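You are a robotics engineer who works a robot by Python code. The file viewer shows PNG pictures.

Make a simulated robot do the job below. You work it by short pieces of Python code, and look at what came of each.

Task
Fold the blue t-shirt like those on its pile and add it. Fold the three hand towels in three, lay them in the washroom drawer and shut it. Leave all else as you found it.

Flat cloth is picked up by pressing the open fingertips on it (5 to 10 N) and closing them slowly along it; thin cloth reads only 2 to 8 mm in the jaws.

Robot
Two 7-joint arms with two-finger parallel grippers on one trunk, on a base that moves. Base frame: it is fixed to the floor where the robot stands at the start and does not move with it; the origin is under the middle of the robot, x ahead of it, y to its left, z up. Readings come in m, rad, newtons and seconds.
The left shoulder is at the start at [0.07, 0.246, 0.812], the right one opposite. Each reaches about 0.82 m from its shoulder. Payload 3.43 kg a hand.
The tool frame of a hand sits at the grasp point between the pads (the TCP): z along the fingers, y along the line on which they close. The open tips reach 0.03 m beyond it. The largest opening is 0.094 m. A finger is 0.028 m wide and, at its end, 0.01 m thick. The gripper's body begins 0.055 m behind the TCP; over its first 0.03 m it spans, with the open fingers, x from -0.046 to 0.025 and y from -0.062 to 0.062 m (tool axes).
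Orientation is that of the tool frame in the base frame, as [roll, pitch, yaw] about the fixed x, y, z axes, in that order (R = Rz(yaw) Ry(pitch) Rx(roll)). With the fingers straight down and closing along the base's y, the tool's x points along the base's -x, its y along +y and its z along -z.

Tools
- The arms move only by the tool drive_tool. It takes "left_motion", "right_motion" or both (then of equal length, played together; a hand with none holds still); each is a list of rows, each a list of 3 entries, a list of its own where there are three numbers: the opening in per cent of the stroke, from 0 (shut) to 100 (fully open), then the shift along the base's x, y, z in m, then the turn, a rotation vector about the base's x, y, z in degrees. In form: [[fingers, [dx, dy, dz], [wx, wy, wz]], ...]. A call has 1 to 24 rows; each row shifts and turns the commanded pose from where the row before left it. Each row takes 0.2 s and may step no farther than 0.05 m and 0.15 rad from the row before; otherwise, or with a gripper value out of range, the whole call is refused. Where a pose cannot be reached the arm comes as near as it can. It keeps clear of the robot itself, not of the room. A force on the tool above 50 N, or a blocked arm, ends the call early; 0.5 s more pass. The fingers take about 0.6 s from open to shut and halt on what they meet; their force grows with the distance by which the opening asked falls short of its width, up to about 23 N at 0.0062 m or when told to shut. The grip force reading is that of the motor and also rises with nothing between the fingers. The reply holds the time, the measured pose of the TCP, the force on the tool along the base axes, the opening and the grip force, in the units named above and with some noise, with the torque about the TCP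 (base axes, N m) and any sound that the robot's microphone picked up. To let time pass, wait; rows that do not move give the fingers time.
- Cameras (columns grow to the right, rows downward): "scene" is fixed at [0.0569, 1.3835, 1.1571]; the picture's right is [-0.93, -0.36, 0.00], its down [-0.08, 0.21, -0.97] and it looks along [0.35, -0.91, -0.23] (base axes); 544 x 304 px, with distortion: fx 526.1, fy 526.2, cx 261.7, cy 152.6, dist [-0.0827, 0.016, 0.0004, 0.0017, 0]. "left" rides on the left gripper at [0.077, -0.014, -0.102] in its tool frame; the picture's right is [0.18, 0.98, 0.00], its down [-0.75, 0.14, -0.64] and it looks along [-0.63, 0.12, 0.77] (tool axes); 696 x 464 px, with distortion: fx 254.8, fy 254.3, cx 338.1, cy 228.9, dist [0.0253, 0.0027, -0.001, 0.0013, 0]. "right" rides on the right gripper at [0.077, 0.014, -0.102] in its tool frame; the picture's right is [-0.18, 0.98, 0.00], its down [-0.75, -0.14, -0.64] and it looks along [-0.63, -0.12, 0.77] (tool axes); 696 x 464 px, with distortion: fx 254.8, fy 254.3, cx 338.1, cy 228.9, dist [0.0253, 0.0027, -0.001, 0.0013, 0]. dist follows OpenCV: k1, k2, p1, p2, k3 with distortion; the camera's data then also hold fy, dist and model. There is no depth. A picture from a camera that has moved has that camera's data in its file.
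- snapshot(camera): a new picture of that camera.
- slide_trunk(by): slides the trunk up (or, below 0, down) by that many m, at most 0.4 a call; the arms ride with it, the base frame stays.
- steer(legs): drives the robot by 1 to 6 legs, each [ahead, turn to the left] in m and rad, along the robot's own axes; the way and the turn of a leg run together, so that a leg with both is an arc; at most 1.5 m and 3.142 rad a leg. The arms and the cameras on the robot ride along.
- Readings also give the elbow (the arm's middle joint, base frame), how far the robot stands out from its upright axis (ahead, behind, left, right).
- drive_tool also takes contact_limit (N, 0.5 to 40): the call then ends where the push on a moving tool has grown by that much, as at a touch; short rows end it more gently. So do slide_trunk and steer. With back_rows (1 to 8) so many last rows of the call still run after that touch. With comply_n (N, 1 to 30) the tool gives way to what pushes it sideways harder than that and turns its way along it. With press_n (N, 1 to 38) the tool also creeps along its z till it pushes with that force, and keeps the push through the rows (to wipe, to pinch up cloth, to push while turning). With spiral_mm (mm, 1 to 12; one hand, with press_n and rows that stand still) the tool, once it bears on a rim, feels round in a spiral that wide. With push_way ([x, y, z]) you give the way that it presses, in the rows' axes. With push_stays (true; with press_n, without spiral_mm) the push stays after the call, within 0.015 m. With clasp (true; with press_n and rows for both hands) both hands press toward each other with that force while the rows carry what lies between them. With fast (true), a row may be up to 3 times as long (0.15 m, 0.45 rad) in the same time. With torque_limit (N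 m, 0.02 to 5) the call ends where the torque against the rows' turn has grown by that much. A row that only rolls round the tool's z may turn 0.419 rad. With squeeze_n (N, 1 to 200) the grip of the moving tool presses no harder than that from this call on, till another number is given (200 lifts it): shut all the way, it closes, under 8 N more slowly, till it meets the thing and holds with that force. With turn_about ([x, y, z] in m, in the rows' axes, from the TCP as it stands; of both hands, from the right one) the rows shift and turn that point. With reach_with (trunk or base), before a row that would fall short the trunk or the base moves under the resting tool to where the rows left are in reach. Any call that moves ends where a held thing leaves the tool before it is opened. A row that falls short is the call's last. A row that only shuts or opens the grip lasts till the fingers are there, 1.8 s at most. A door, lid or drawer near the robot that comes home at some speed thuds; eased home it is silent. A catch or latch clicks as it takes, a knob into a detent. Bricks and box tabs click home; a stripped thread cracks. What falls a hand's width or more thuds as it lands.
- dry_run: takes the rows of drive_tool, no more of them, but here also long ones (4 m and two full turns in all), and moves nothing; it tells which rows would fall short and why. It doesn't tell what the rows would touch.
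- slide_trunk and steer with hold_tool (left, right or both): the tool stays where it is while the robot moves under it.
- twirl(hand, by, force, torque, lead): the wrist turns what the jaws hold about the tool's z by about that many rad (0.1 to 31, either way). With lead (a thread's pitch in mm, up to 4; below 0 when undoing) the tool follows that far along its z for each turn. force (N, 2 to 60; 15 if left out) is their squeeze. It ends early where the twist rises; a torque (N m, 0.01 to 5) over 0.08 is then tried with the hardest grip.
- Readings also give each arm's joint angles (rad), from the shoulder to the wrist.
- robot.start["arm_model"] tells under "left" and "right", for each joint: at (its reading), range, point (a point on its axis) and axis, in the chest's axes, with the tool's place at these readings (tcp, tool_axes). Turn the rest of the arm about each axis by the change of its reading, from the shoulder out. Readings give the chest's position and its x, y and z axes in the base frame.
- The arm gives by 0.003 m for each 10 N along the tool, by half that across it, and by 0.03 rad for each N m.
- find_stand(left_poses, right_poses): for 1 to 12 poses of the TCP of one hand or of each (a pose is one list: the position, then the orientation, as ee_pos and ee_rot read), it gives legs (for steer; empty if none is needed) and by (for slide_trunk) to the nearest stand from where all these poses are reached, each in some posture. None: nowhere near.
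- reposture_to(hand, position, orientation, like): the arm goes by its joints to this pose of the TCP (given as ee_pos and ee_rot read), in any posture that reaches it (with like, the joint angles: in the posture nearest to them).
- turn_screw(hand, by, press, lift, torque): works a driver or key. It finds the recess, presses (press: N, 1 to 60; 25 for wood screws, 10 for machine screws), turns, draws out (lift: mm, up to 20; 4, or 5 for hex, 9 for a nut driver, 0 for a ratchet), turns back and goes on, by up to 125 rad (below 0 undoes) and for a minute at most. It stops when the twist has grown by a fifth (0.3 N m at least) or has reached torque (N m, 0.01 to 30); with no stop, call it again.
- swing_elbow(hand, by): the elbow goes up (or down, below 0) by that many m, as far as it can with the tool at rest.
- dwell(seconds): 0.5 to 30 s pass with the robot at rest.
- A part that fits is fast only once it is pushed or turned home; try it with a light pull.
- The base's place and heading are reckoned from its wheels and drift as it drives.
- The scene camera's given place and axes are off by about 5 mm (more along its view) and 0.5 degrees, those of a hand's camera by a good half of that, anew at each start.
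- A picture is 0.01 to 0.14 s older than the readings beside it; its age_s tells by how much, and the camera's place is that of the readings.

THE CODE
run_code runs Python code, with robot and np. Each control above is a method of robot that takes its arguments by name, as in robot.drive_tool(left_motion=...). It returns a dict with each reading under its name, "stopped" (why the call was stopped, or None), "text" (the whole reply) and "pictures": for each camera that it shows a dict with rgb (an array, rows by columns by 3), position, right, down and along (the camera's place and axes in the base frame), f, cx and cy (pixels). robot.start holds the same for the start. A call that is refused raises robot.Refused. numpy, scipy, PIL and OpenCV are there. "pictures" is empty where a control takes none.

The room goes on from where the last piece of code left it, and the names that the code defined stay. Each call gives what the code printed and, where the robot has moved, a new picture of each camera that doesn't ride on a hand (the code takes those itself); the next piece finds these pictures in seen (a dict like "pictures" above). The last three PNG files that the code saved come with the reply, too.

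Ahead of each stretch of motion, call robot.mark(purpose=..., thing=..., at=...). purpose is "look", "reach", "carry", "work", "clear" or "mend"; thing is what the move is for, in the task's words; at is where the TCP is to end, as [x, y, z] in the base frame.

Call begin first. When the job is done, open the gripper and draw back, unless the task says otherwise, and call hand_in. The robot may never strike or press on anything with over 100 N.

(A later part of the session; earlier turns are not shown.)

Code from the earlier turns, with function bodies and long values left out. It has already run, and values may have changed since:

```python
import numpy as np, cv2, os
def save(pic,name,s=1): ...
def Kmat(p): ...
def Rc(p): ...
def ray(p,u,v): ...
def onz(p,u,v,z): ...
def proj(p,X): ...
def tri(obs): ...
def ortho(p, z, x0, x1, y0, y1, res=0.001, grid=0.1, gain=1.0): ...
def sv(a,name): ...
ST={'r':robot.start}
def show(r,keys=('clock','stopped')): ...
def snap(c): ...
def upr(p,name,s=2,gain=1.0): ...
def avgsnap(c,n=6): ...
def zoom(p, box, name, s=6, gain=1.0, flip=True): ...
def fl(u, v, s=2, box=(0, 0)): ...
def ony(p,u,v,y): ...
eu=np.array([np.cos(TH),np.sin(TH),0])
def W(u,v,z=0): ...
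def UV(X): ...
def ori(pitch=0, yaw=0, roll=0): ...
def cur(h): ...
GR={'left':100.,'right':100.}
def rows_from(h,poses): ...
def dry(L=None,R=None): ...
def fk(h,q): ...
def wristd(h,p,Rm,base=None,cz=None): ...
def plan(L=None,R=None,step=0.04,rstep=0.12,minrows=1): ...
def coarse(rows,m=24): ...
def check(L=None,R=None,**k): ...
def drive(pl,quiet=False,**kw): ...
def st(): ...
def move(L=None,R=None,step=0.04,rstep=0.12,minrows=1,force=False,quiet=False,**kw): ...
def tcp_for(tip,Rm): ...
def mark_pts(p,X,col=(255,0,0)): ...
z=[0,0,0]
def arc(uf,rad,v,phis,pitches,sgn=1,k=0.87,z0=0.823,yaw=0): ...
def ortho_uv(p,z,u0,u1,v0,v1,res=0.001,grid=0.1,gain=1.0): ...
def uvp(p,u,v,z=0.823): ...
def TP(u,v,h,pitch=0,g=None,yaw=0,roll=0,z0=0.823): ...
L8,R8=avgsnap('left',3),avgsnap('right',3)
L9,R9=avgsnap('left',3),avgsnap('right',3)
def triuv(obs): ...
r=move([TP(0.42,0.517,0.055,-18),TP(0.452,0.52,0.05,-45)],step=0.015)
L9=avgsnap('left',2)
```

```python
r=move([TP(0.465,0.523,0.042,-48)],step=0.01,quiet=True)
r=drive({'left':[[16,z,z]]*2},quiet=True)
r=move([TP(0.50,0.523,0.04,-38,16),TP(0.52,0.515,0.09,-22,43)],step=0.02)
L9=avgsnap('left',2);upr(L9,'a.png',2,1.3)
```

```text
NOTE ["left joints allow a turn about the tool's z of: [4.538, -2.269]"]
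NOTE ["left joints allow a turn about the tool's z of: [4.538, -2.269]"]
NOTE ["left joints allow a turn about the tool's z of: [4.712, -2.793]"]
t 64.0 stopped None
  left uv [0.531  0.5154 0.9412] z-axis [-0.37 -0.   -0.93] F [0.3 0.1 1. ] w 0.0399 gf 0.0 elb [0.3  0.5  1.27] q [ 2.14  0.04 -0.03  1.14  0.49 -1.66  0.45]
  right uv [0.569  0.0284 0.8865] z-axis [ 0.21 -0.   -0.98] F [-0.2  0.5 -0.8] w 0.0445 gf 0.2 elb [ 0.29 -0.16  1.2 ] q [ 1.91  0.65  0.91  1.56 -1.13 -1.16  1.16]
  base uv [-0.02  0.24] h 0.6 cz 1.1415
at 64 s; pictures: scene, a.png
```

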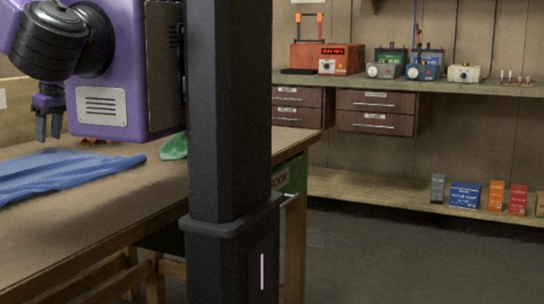

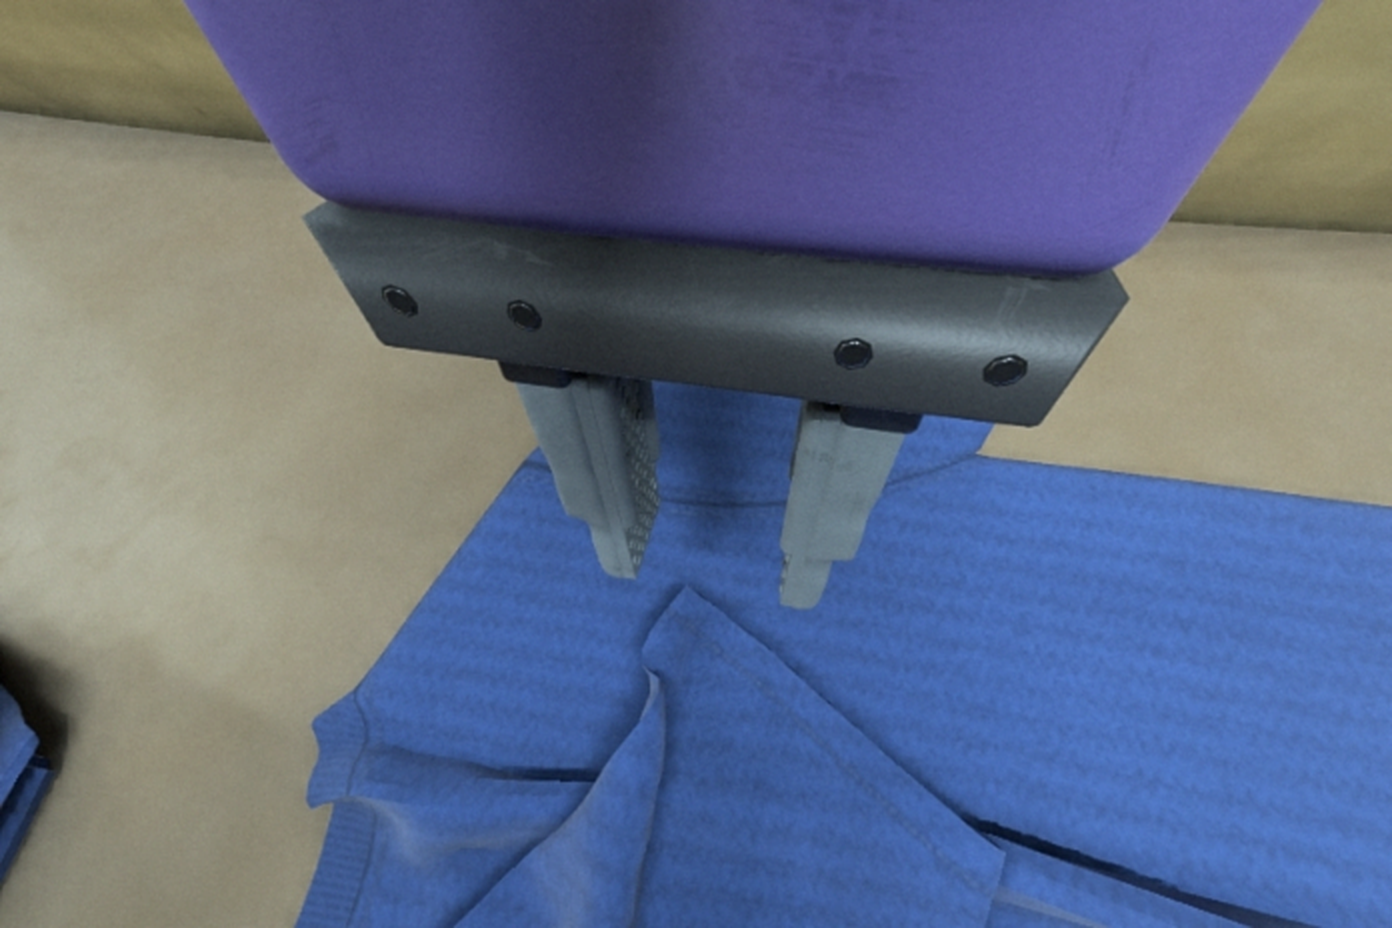

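```python
robot.mark(purpose='mend',thing='blue t-shirt: pleat in its back',at=list(W(0.28,0.49,0.86)))
r=move([TP(0.40,0.50,0.13,-22,70),TP(0.29,0.49,0.10,-22,90)],[TP(0.42,0.08,0.10,-10,70),TP(0.27,0.12,0.10,-22,90)])
L9,R9=avgsnap('left',3),avgsnap('right',3)
sv(ortho_uv(L9,0.826,0.1,0.7,0,0.9,0.0007,0.05,gain=1.3),'a.png');sv(ortho_uv(R9,0.824,0.1,0.7,-0.3,0.6,0.0008,0.05),'b.png')
```

```text
NOTE ["left joints allow a turn about the tool's z of: [4.538, -1.047]", "right joints allow a turn about the tool's z of: [2.618, -5.76]"]
t 66.2 stopped None
  left uv [0.3014 0.4898 0.9505] z-axis [-0.37 -0.   -0.93] F [0.3 0.6 1.7] w 0.0847 gf 0.2 elb [0.18 0.48 1.4 ] q [ 2.77 -0.02 -0.02  2.24  0.31 -1.06  0.24]
  right uv [0.2816 0.1197 0.9509] z-axis [-0.37  0.   -0.93] F [ 1.1 -1.7  0.3] w 0.0851 gf 0.0 elb [ 0.26 -0.17  1.26] q [ 2.18  0.69  0.93  2.23 -0.5  -1.47  1.62]
  base uv [-0.02  0.24] h 0.6 cz 1.1424
at 66 s; pictures: scene, a.png, b.png
```

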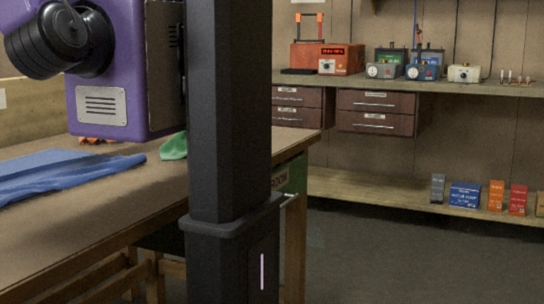

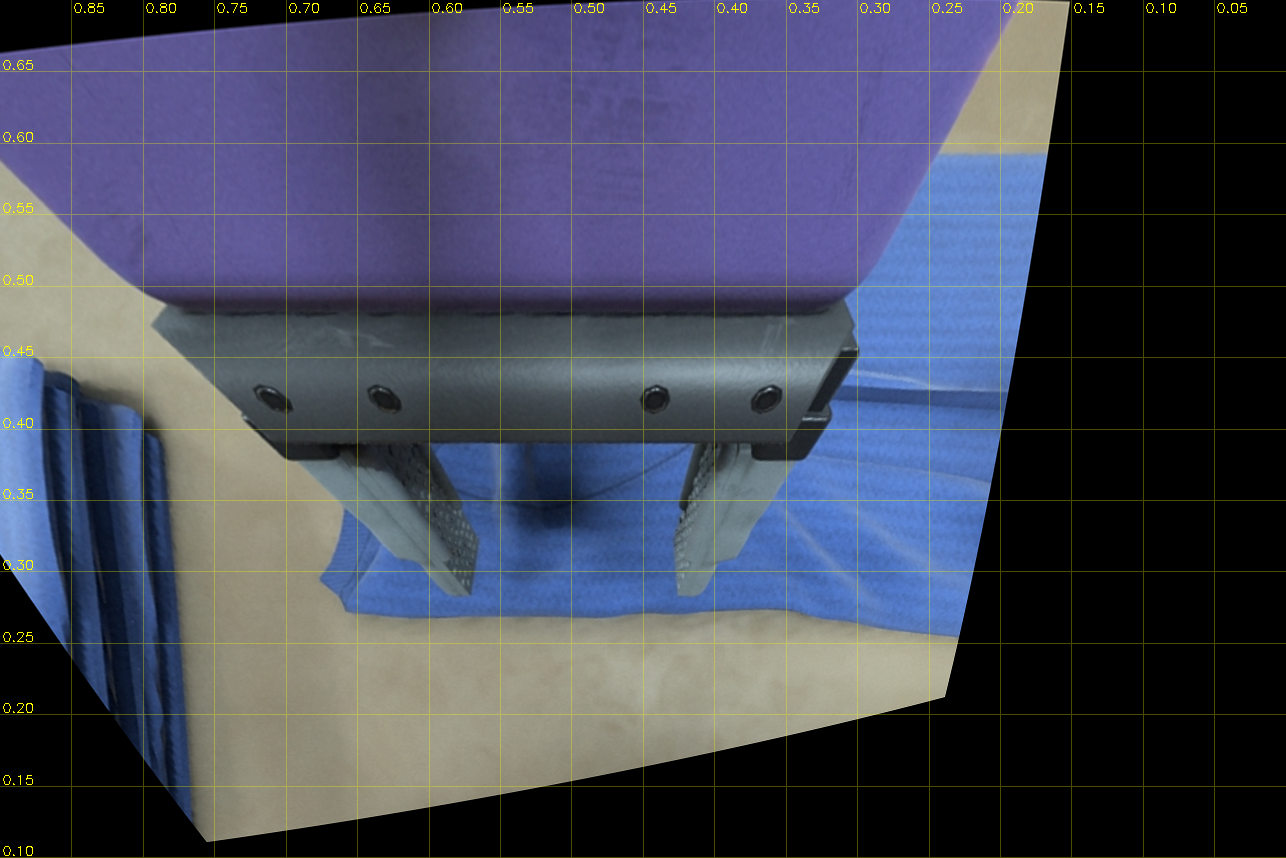

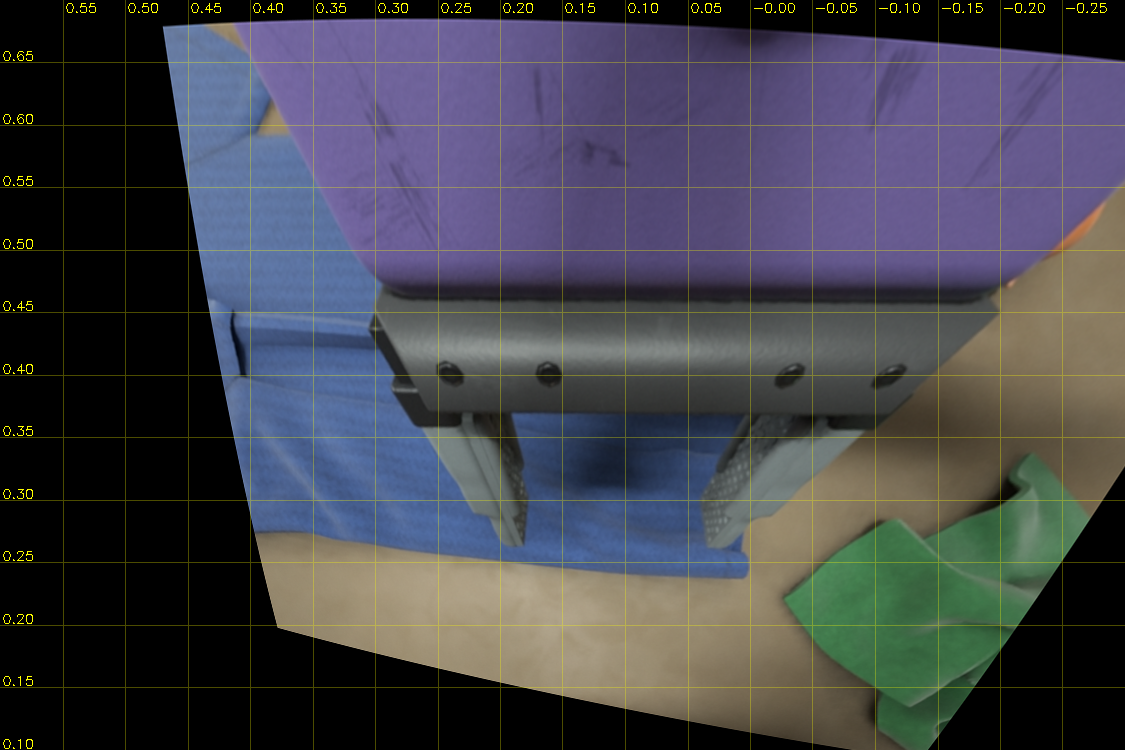

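```python
r=move([TP(0.305,0.52,0.012,-22,90)],[TP(0.285,0.16,0.012,-22,90)],step=0.03,quiet=True)
dl=list(-eu*0.008);dr=list(-eu*0.0045)
r=drive({'left':[[90,z,z]]*4+[[90,dl,z]]*7,'right':[[90,z,z]]*4+[[90,dr,z]]*7},press_n=3,push_way=[0,0,-1])
r=move([TP(0.26,0.52,0.05,-22,80),TP(0.33,0.51,0.16,-12,60)],[TP(0.26,0.16,0.05,-22,80),TP(0.35,0.10,0.14,-8,60)],quiet=True)
L9,R9=avgsnap('left',3),avgsnap('right',3)
sv(ortho_uv(L9,0.826,0.1,0.8,0,0.9,0.0007,0.05,gain=1.3),'a.png');sv(ortho_uv(R9,0.824,0.1,0.8,-0.3,0.7,0.0008,0.05),'b.png')
Sx=avgsnap('scene',3);zoom(Sx,(0,120,200,240),'c.png',6,1.3,False)
```

```text
NOTE ["left joints allow a turn about the tool's z of: [4.363, -1.396]", "right joints allow a turn about the tool's z of: [2.443, -5.585]"]
NOTE ["left joints allow a turn about the tool's z of: [4.363, -1.396]", "right joints allow a turn about the tool's z of: [2.443, -5.585]"]
t 70.4 stopped None
  left uv [0.2594 0.5209 0.861 ] z-axis [-0.37  0.01 -0.93] F [0.7 0.9 1.4] w 0.0851 gf 0.2 elb [0.24 0.5  1.36] q [ 2.52  0.02 -0.1   2.32  0.16 -0.67  0.07]
  right uv [0.2644 0.1602 0.858 ] z-axis [-0.38 -0.   -0.93] F [ 2.2 -1.5  1.6] w 0.0851 gf 0.1 elb [ 0.31 -0.11  1.23] q [ 1.96  0.46  0.87  2.16 -0.75 -1.18  1.64]
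  base uv [-0.02  0.24] h 0.6 cz 1.1414
NOTE ["left joints allow a turn about the tool's z of: [3.142, -1.047]", "right joints allow a turn about the tool's z of: [2.618, -5.585]"]
at 72 s; pictures: scene, a.png, b.png, c.png
```

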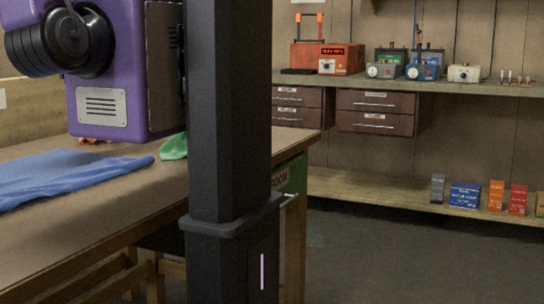

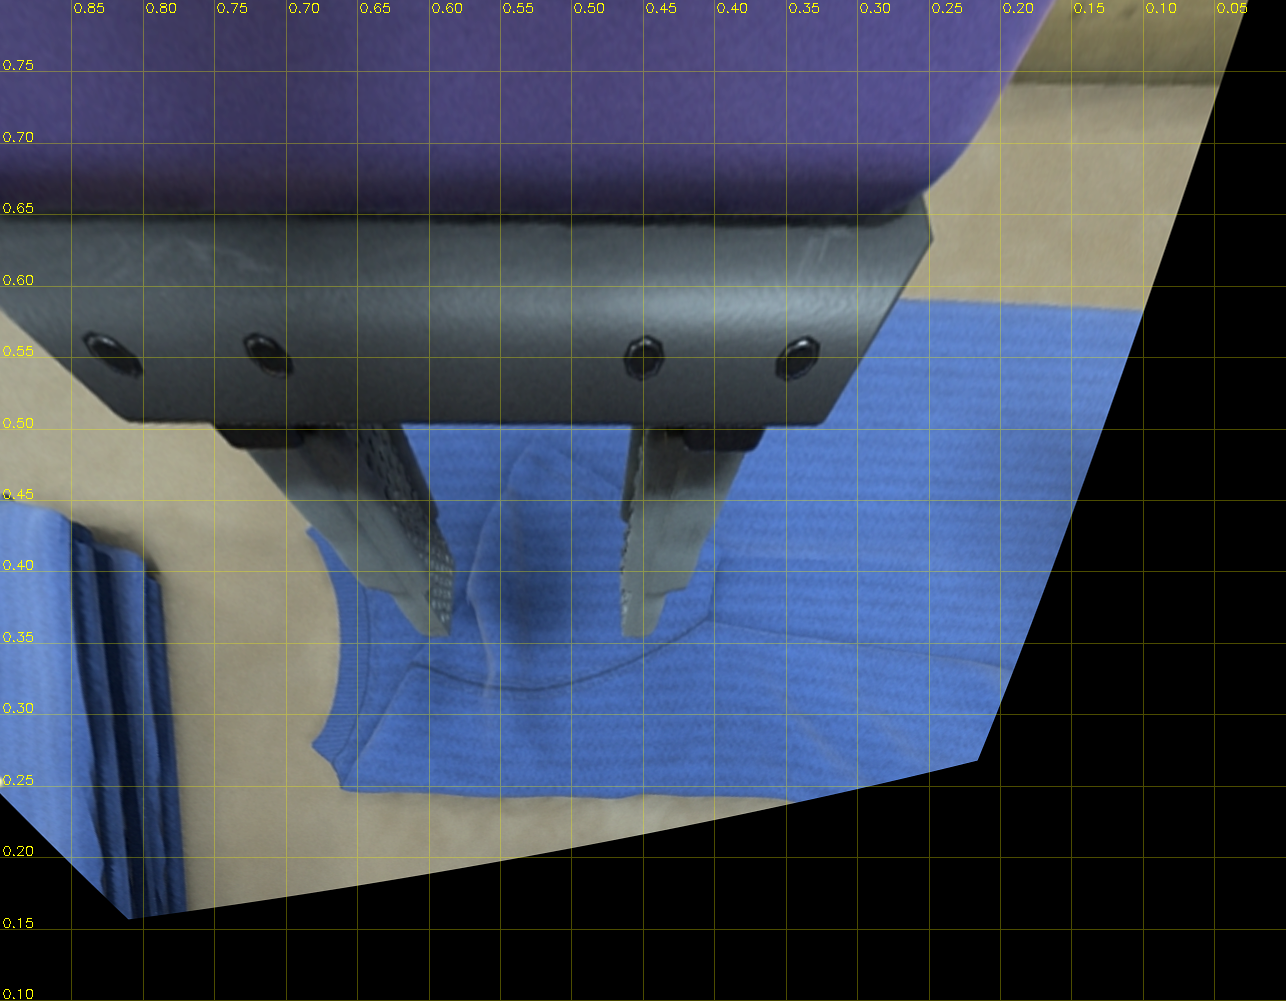

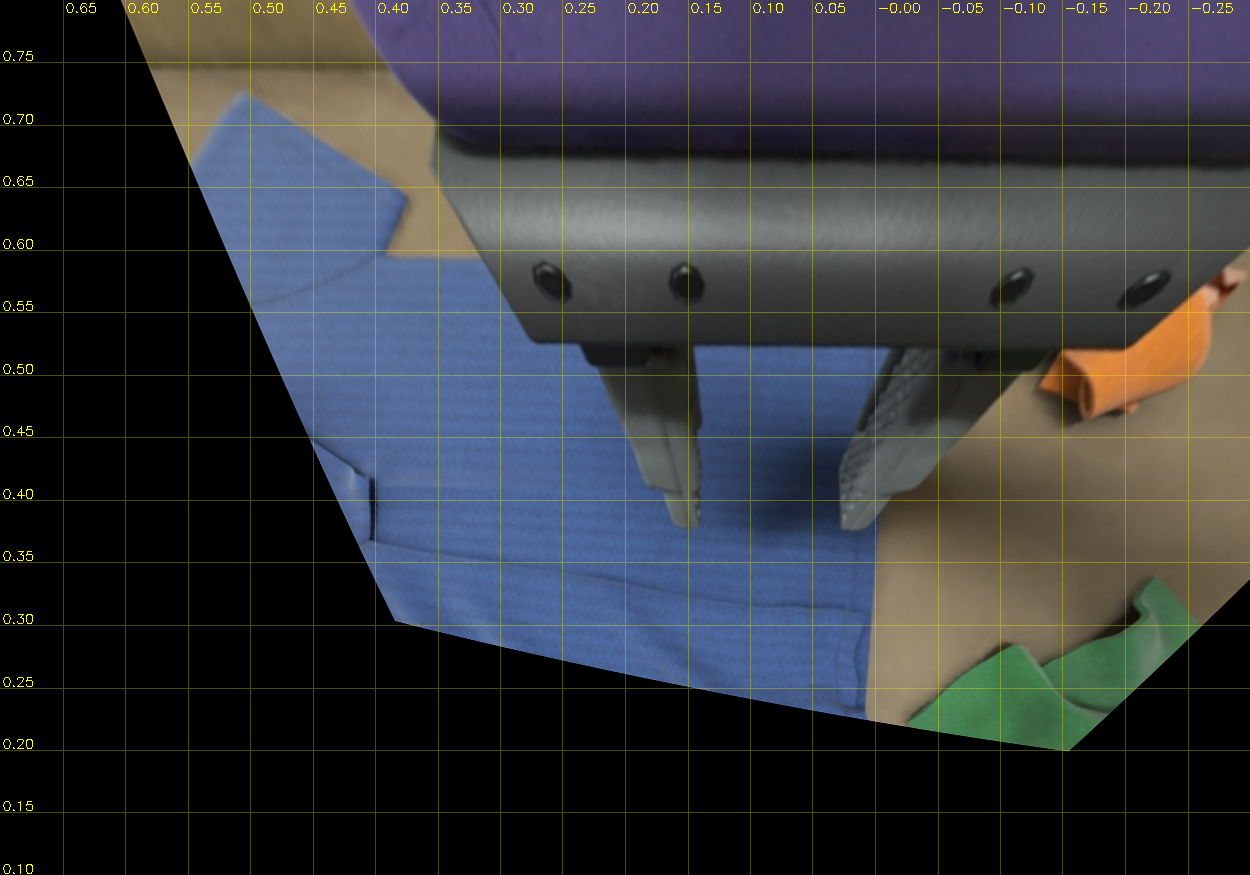

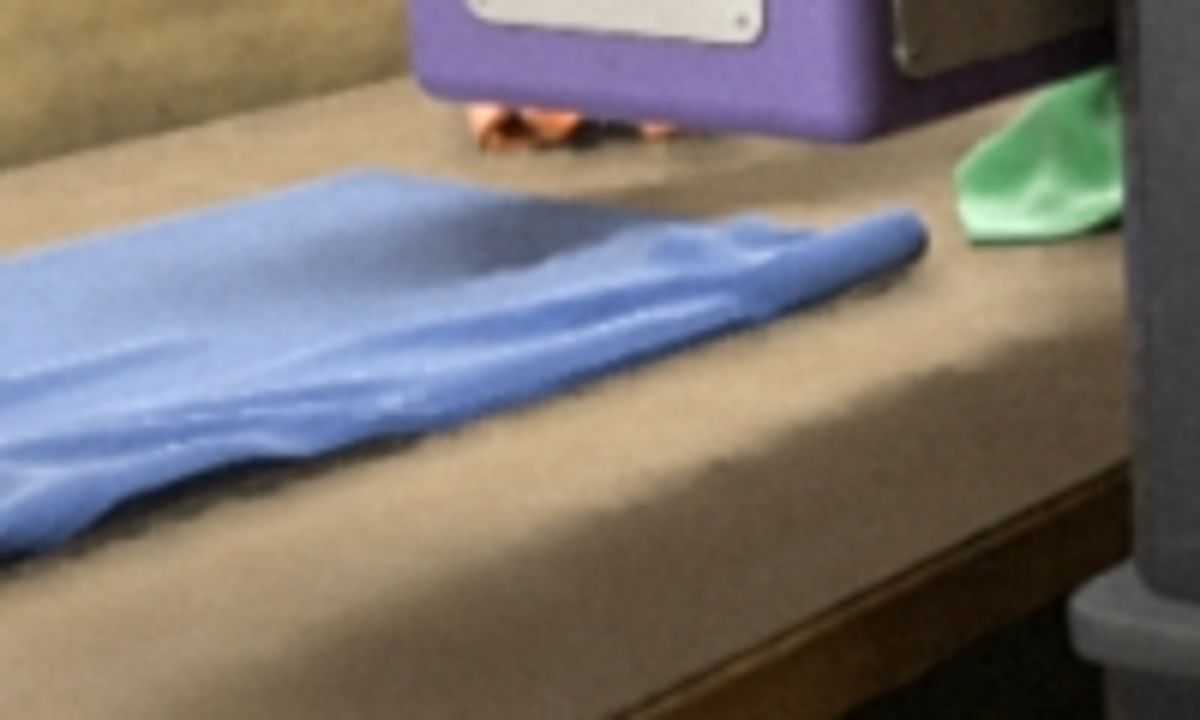

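```python
_drive=drive
def drive(pl,quiet=False,**kw):
    N=len(next(iter(pl.values())));nc=int(np.ceil(N/24));k=int(np.ceil(N/nc))
    for i in range(0,N,k):
        r=robot.drive_tool(**{h+'_motion':v[i:i+k] for h,v in pl.items()},**kw);ST['r']=r
        for h,v in pl.items(): GR[h]=v[i:i+k][-1][0]
        extra=[l for l in r['text'].split('\n') if not l.startswith(('left_','right_','clock','trunk travel','robot x','stands out','chest ','left joints allow','right joints allow'))]
        if extra: print('NOTE',extra)
        if r['stopped']: break
    if not quiet: st()
    return r
robot.mark(purpose='reach',thing='blue t-shirt: far sleeve and hem corner',at=list(W(0.70,0.495,0.855)))
r=move([TP(0.60,0.50,0.10,8,48),TP(0.705,0.495,0.035,17,43)],[TP(0.50,0.05,0.09,0,48),TP(0.565,0.03,0.035,3,43)])
L9,R9=avgsnap('left',3),avgsnap('right',3)
upr(L9,'a.png',2,1.3);upr(R9,'b.png')
```

```text
t 74.9 stopped None
  left uv [0.6963 0.4959 0.8866] z-axis [ 0.29 -0.   -0.96] F [ 0.2 -0.3 -1.4] w 0.0399 gf 0.0 elb [0.33 0.49 1.2 ] q [ 1.87  0.   -0.02  0.79  0.28 -0.92  0.21]
  right uv [0.5641 0.0309 0.8874] z-axis [ 0.06 -0.01 -1.  ] F [0.  0.5 0. ] w 0.0399 gf 0.1 elb [ 0.3  -0.15  1.2 ] q [ 1.9   0.58  0.91  1.44 -0.89 -1.31  1.08]
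  base uv [-0.02  0.24] h 0.6 cz 1.1405
at 75 s; pictures: scene, a.png, b.png
```

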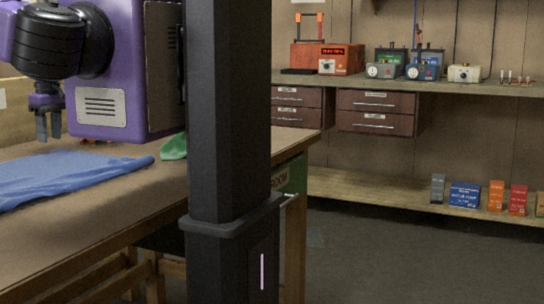

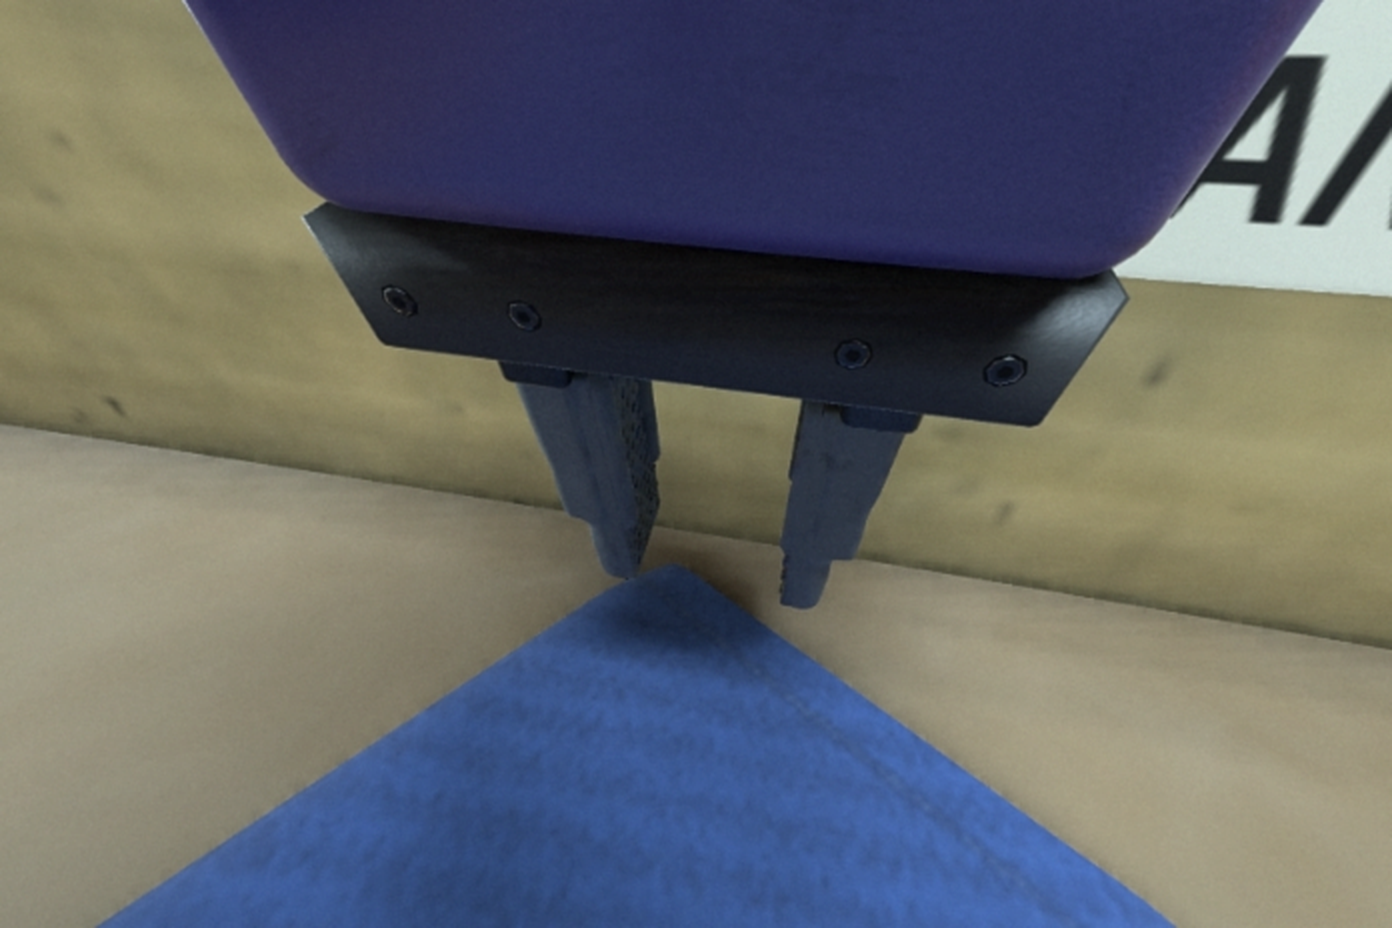

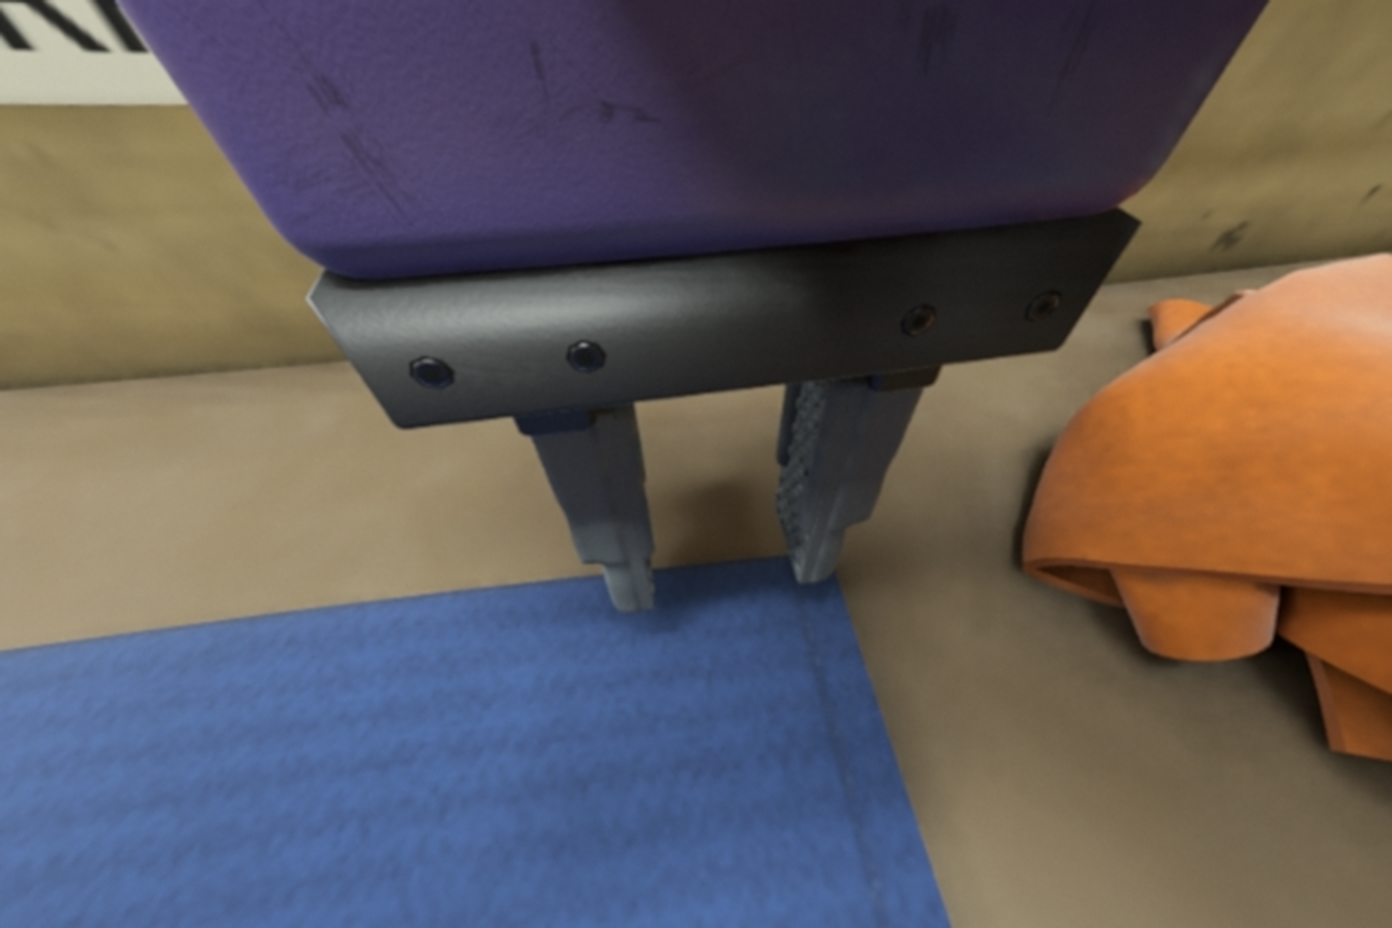

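```python
print('tip',uvp(L9,673,563,0.8215),'top edge',uvp(L9,500,655,0.8215),'cuff',uvp(L9,850,685,0.8215),'board',uvp(L9,900,567,0.819))
print('hem',uvp(R9,828,553,0.8215),uvp(R9,945,920,0.8215),uvp(R9,300,610,0.8215),uvp(R9,5,652,0.8215))
```

```text
tip [0.733 0.515] top edge [0.681 0.557] cuff [0.694 0.449] board [0.754 0.426]
hem [ 0.579 -0.015] [ 0.478 -0.007] [0.592 0.17 ] [0.595 0.251]
at 75 s; pictures: none, as the robot has not moved
```

```python
def press_close(hands,n=7,pre=4,dg=7,shift=None):
    g0=max(GR[h] for h in hands);k=int(np.ceil(g0/dg))
    r=drive({h:[[GR[h],z,z]]*pre for h in hands},quiet=True,press_n=n,push_way=[0,0,-1],push_stays=True)
    for i in range(3):
        if all(r[h+'_ft_force'][2]>0.6*n for h in hands): break
        r=drive({h:[[GR[h],z,z]]*3 for h in hands},quiet=True,press_n=n,push_way=[0,0,-1],push_stays=True)
    print('pressed',[(h,round(cur(h)[0][2],4),r[h+'_ft_force']) for h in hands])
    pl={}
    for h in hands:
        gs=list(np.linspace(GR[h],0,k+1)[1:]);s=z if not shift or h not in shift else [float(a) for a in np.array(shift[h])/k]
        pl[h]=[[float(g),s,z] for g in gs]+[[0,z,z]]
    return drive(pl,press_n=n,push_way=[0,0,-1])
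r=move([TP(0.7155,0.503,0.007,17,43)],[TP(0.568,0.02,0.005,3,43)],step=0.015,quiet=True)
robot.mark(purpose='work',thing='blue t-shirt: fold the far side in',at=list(W(0.35,0.5,0.88)))
r=press_close(['left','right'])
L9,R9=avgsnap('left',2),avgsnap('right',2)
zoom(L9,(120,180,580,400),'a.png',3,1.5);zoom(R9,(120,180,580,400),'b.png',3,1.3)
```

```text
pressed [('left', np.float64(0.8547), [-0.1, 0.0, 7.1]), ('right', np.float64(0.8528), [1.3, -0.4, 9.3])]
t 84.0 stopped None
  left uv [0.7065 0.5017 0.8547] z-axis [ 0.3  -0.01 -0.95] F [-1.  -1.6  6.8] w 0.0049 gf 2.7 elb [0.34 0.49 1.15] q [ 1.7   0.02 -0.01  0.56  0.29 -0.98  0.22]
  right uv [0.5648 0.0199 0.8529] z-axis [ 0.06  0.   -1.  ] F [-0.4  0.4  6.6] w 0.0057 gf 5.9 elb [ 0.3  -0.15  1.18] q [ 1.81  0.58  0.9   1.39 -0.94 -1.24  1.03]
  base uv [-0.02  0.24] h 0.6 cz 1.1409
at 84 s; pictures: scene, a.png, b.png
```

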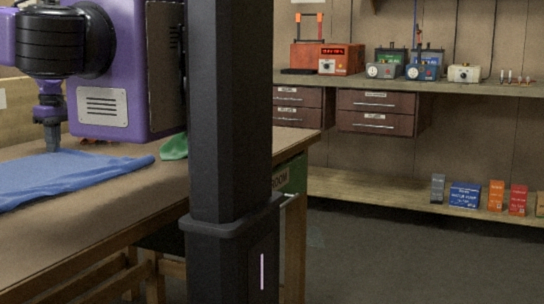

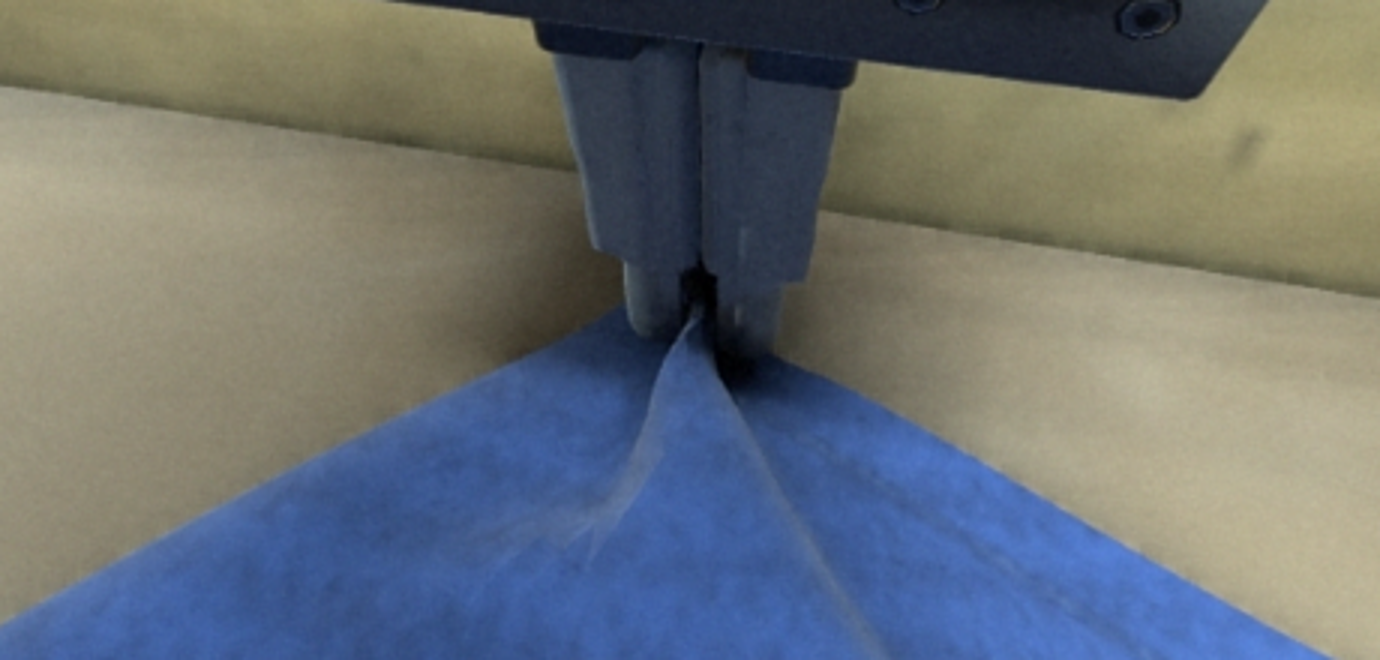

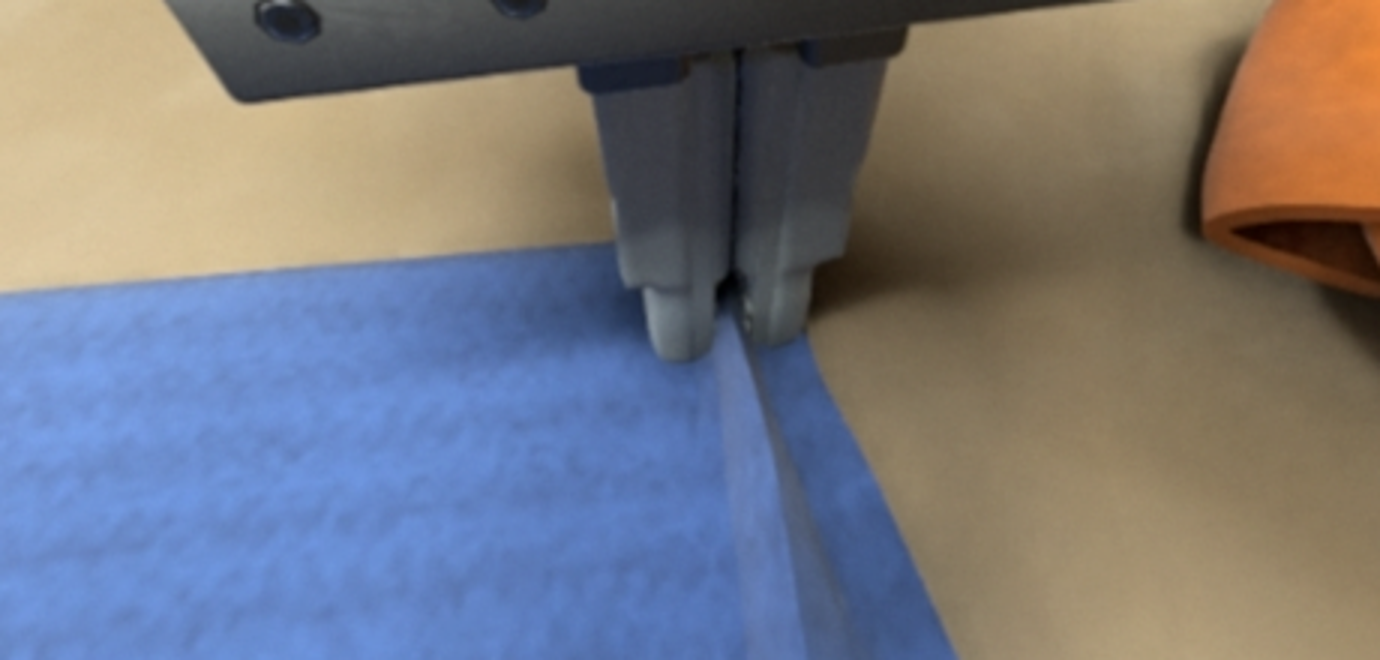

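```python
r=drive({'left':[[0,z,z]],'right':[[0,z,z]]},quiet=True);print(r['left_gripper_force'],r['right_gripper_force'],r['left_gripper_width'],r['right_gripper_width'])
r=move([TP(0.69,0.502,0.035,22),TP(0.625,0.501,0.10,32),TP(0.555,0.50,0.16,42)],[TP(0.56,0.024,0.015,10),TP(0.543,0.028,0.035,25),TP(0.522,0.03,0.052,40)],step=0.025)
L9,R9=avgsnap('left',2),avgsnap('right',2)
upr(L9,'a.png',2,1.3);upr(R9,'b.png')
```

```text
2.9 4.9 0.0049 0.0057
t 86.9 stopped None
  left uv [0.535  0.5012 0.9982] z-axis [ 0.67  0.   -0.74] F [ 0.3 -0.2 -2.8] w 0.0034 gf 23.1 elb [0.19 0.5  1.4 ] q [ 2.73  0.06 -0.01  2.11  0.04  0.13 -0.17]
  right uv [0.5036 0.0299 0.8933] z-axis [ 0.64 -0.   -0.77] F [-2.   1.7 -2.5] w 0.0053 gf 5.0 elb [ 0.24 -0.22  1.22] q [ 2.06  0.88  0.71  2.15 -2.13 -1.05  1.94]
  base uv [-0.02  0.24] h 0.6 cz 1.1418
at 87 s; pictures: scene, a.png, b.png
```

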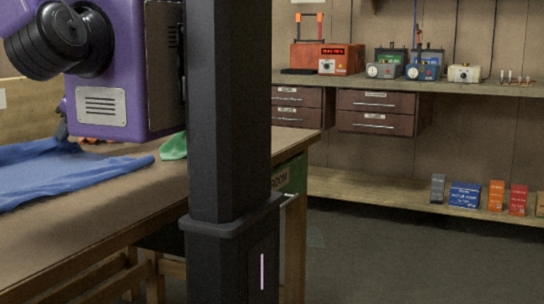

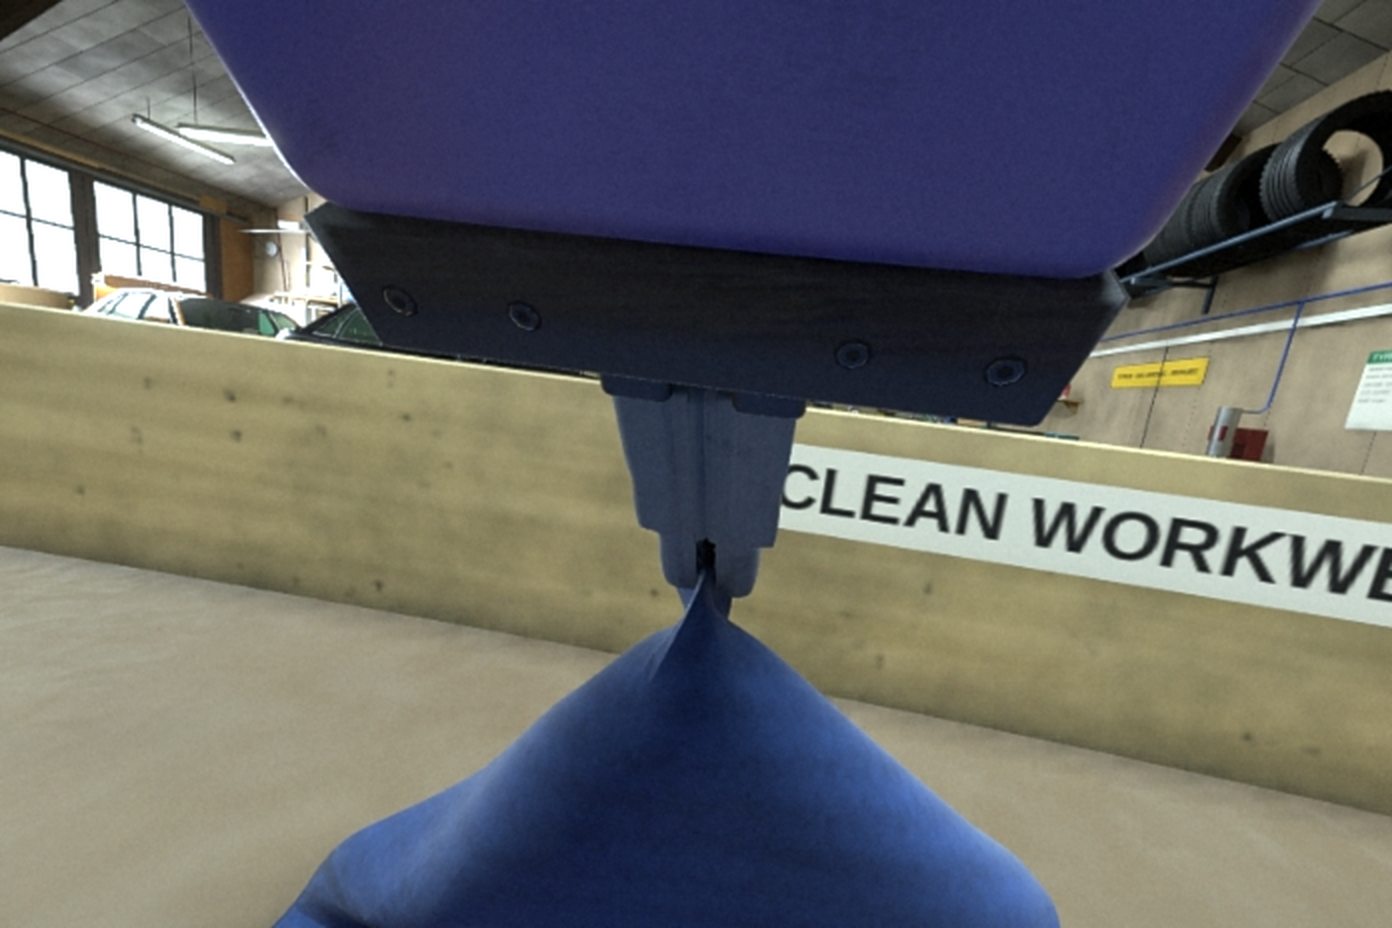

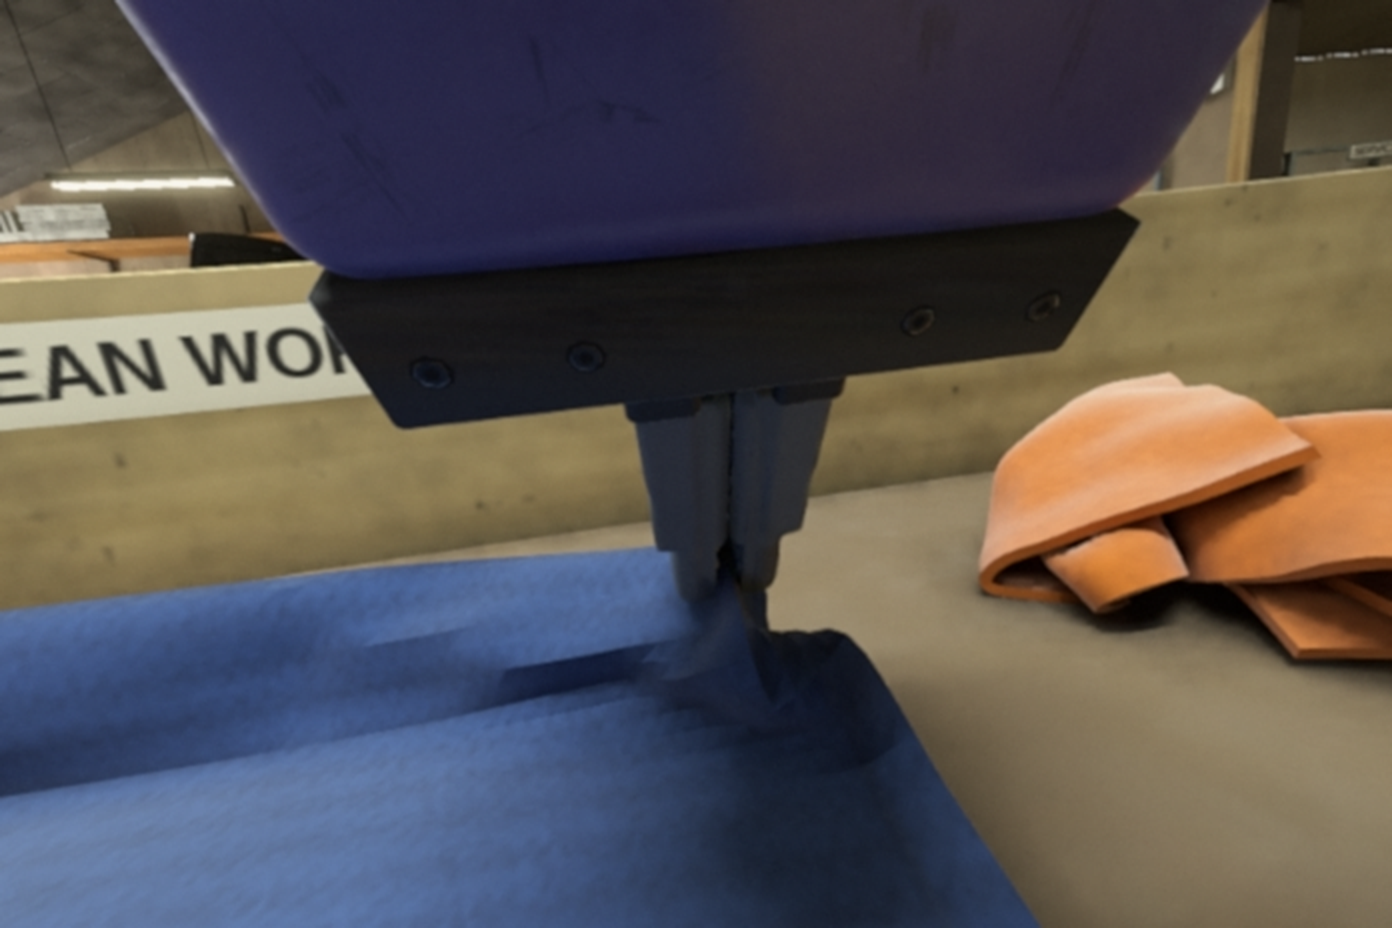

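```python
r=robot.steer(legs=[[-0.16,0]],hold_tool='both');ST['r']=r;st();print(r['text'][-30:])
r=move([TP(0.52,0.50,0.165,50),TP(0.47,0.50,0.12,57)],[TP(0.51,0.03,0.07,52),TP(0.485,0.03,0.066,62)],step=0.025)
L9,R9=avgsnap('left',2),avgsnap('right',2)
upr(L9,'a.png',2,1.3);upr(R9,'b.png')
Sx=avgsnap('scene',3);zoom(Sx,(0,110,200,240),'c.png',6,1.3,False)
```

```text
t 94.0 stopped None
  left uv [0.5319 0.5003 0.9989] z-axis [ 0.67  0.   -0.74] F [-0.4 -1.1 -2.7] w 0.0034 gf 22.8 elb [0.12 0.49 1.31] q [ 2.3   0.02 -0.01  1.36  0.14 -0.24 -0.04]
  right uv [0.4999 0.0297 0.893 ] z-axis [ 0.64 -0.01 -0.77] F [-2.   1.6 -2.2] w 0.0053 gf 5.5 elb [ 0.14 -0.14  1.2 ] q [ 1.89  0.54  0.8   1.46 -1.79 -0.73  1.46]
  base uv [-0.185  0.237] h 0.6 cz 1.1408
 -0.0001], [0.0, 0.0001, 1.0]]
t 95.6 stopped None
  left uv [0.4448 0.4995 0.9595] z-axis [ 0.84  0.   -0.55] F [ 0.6 -0.4 -2.7] w 0.0034 gf 23.2 elb [0.09 0.52 1.34] q [ 2.43  0.11  0.02  1.91 -0.13  0.55 -0.26]
  right uv [0.4588 0.03   0.9035] z-axis [ 0.88  0.   -0.47] F [-3.1  2.1 -3.6] w 0.0053 gf 5.3 elb [ 0.11 -0.19  1.17] q [ 1.79  0.76  0.87  1.81 -2.66 -0.99  2.18]
  base uv [-0.185  0.237] h 0.6 cz 1.1409
at 97 s; pictures: scene, a.png, b.png, c.png
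```

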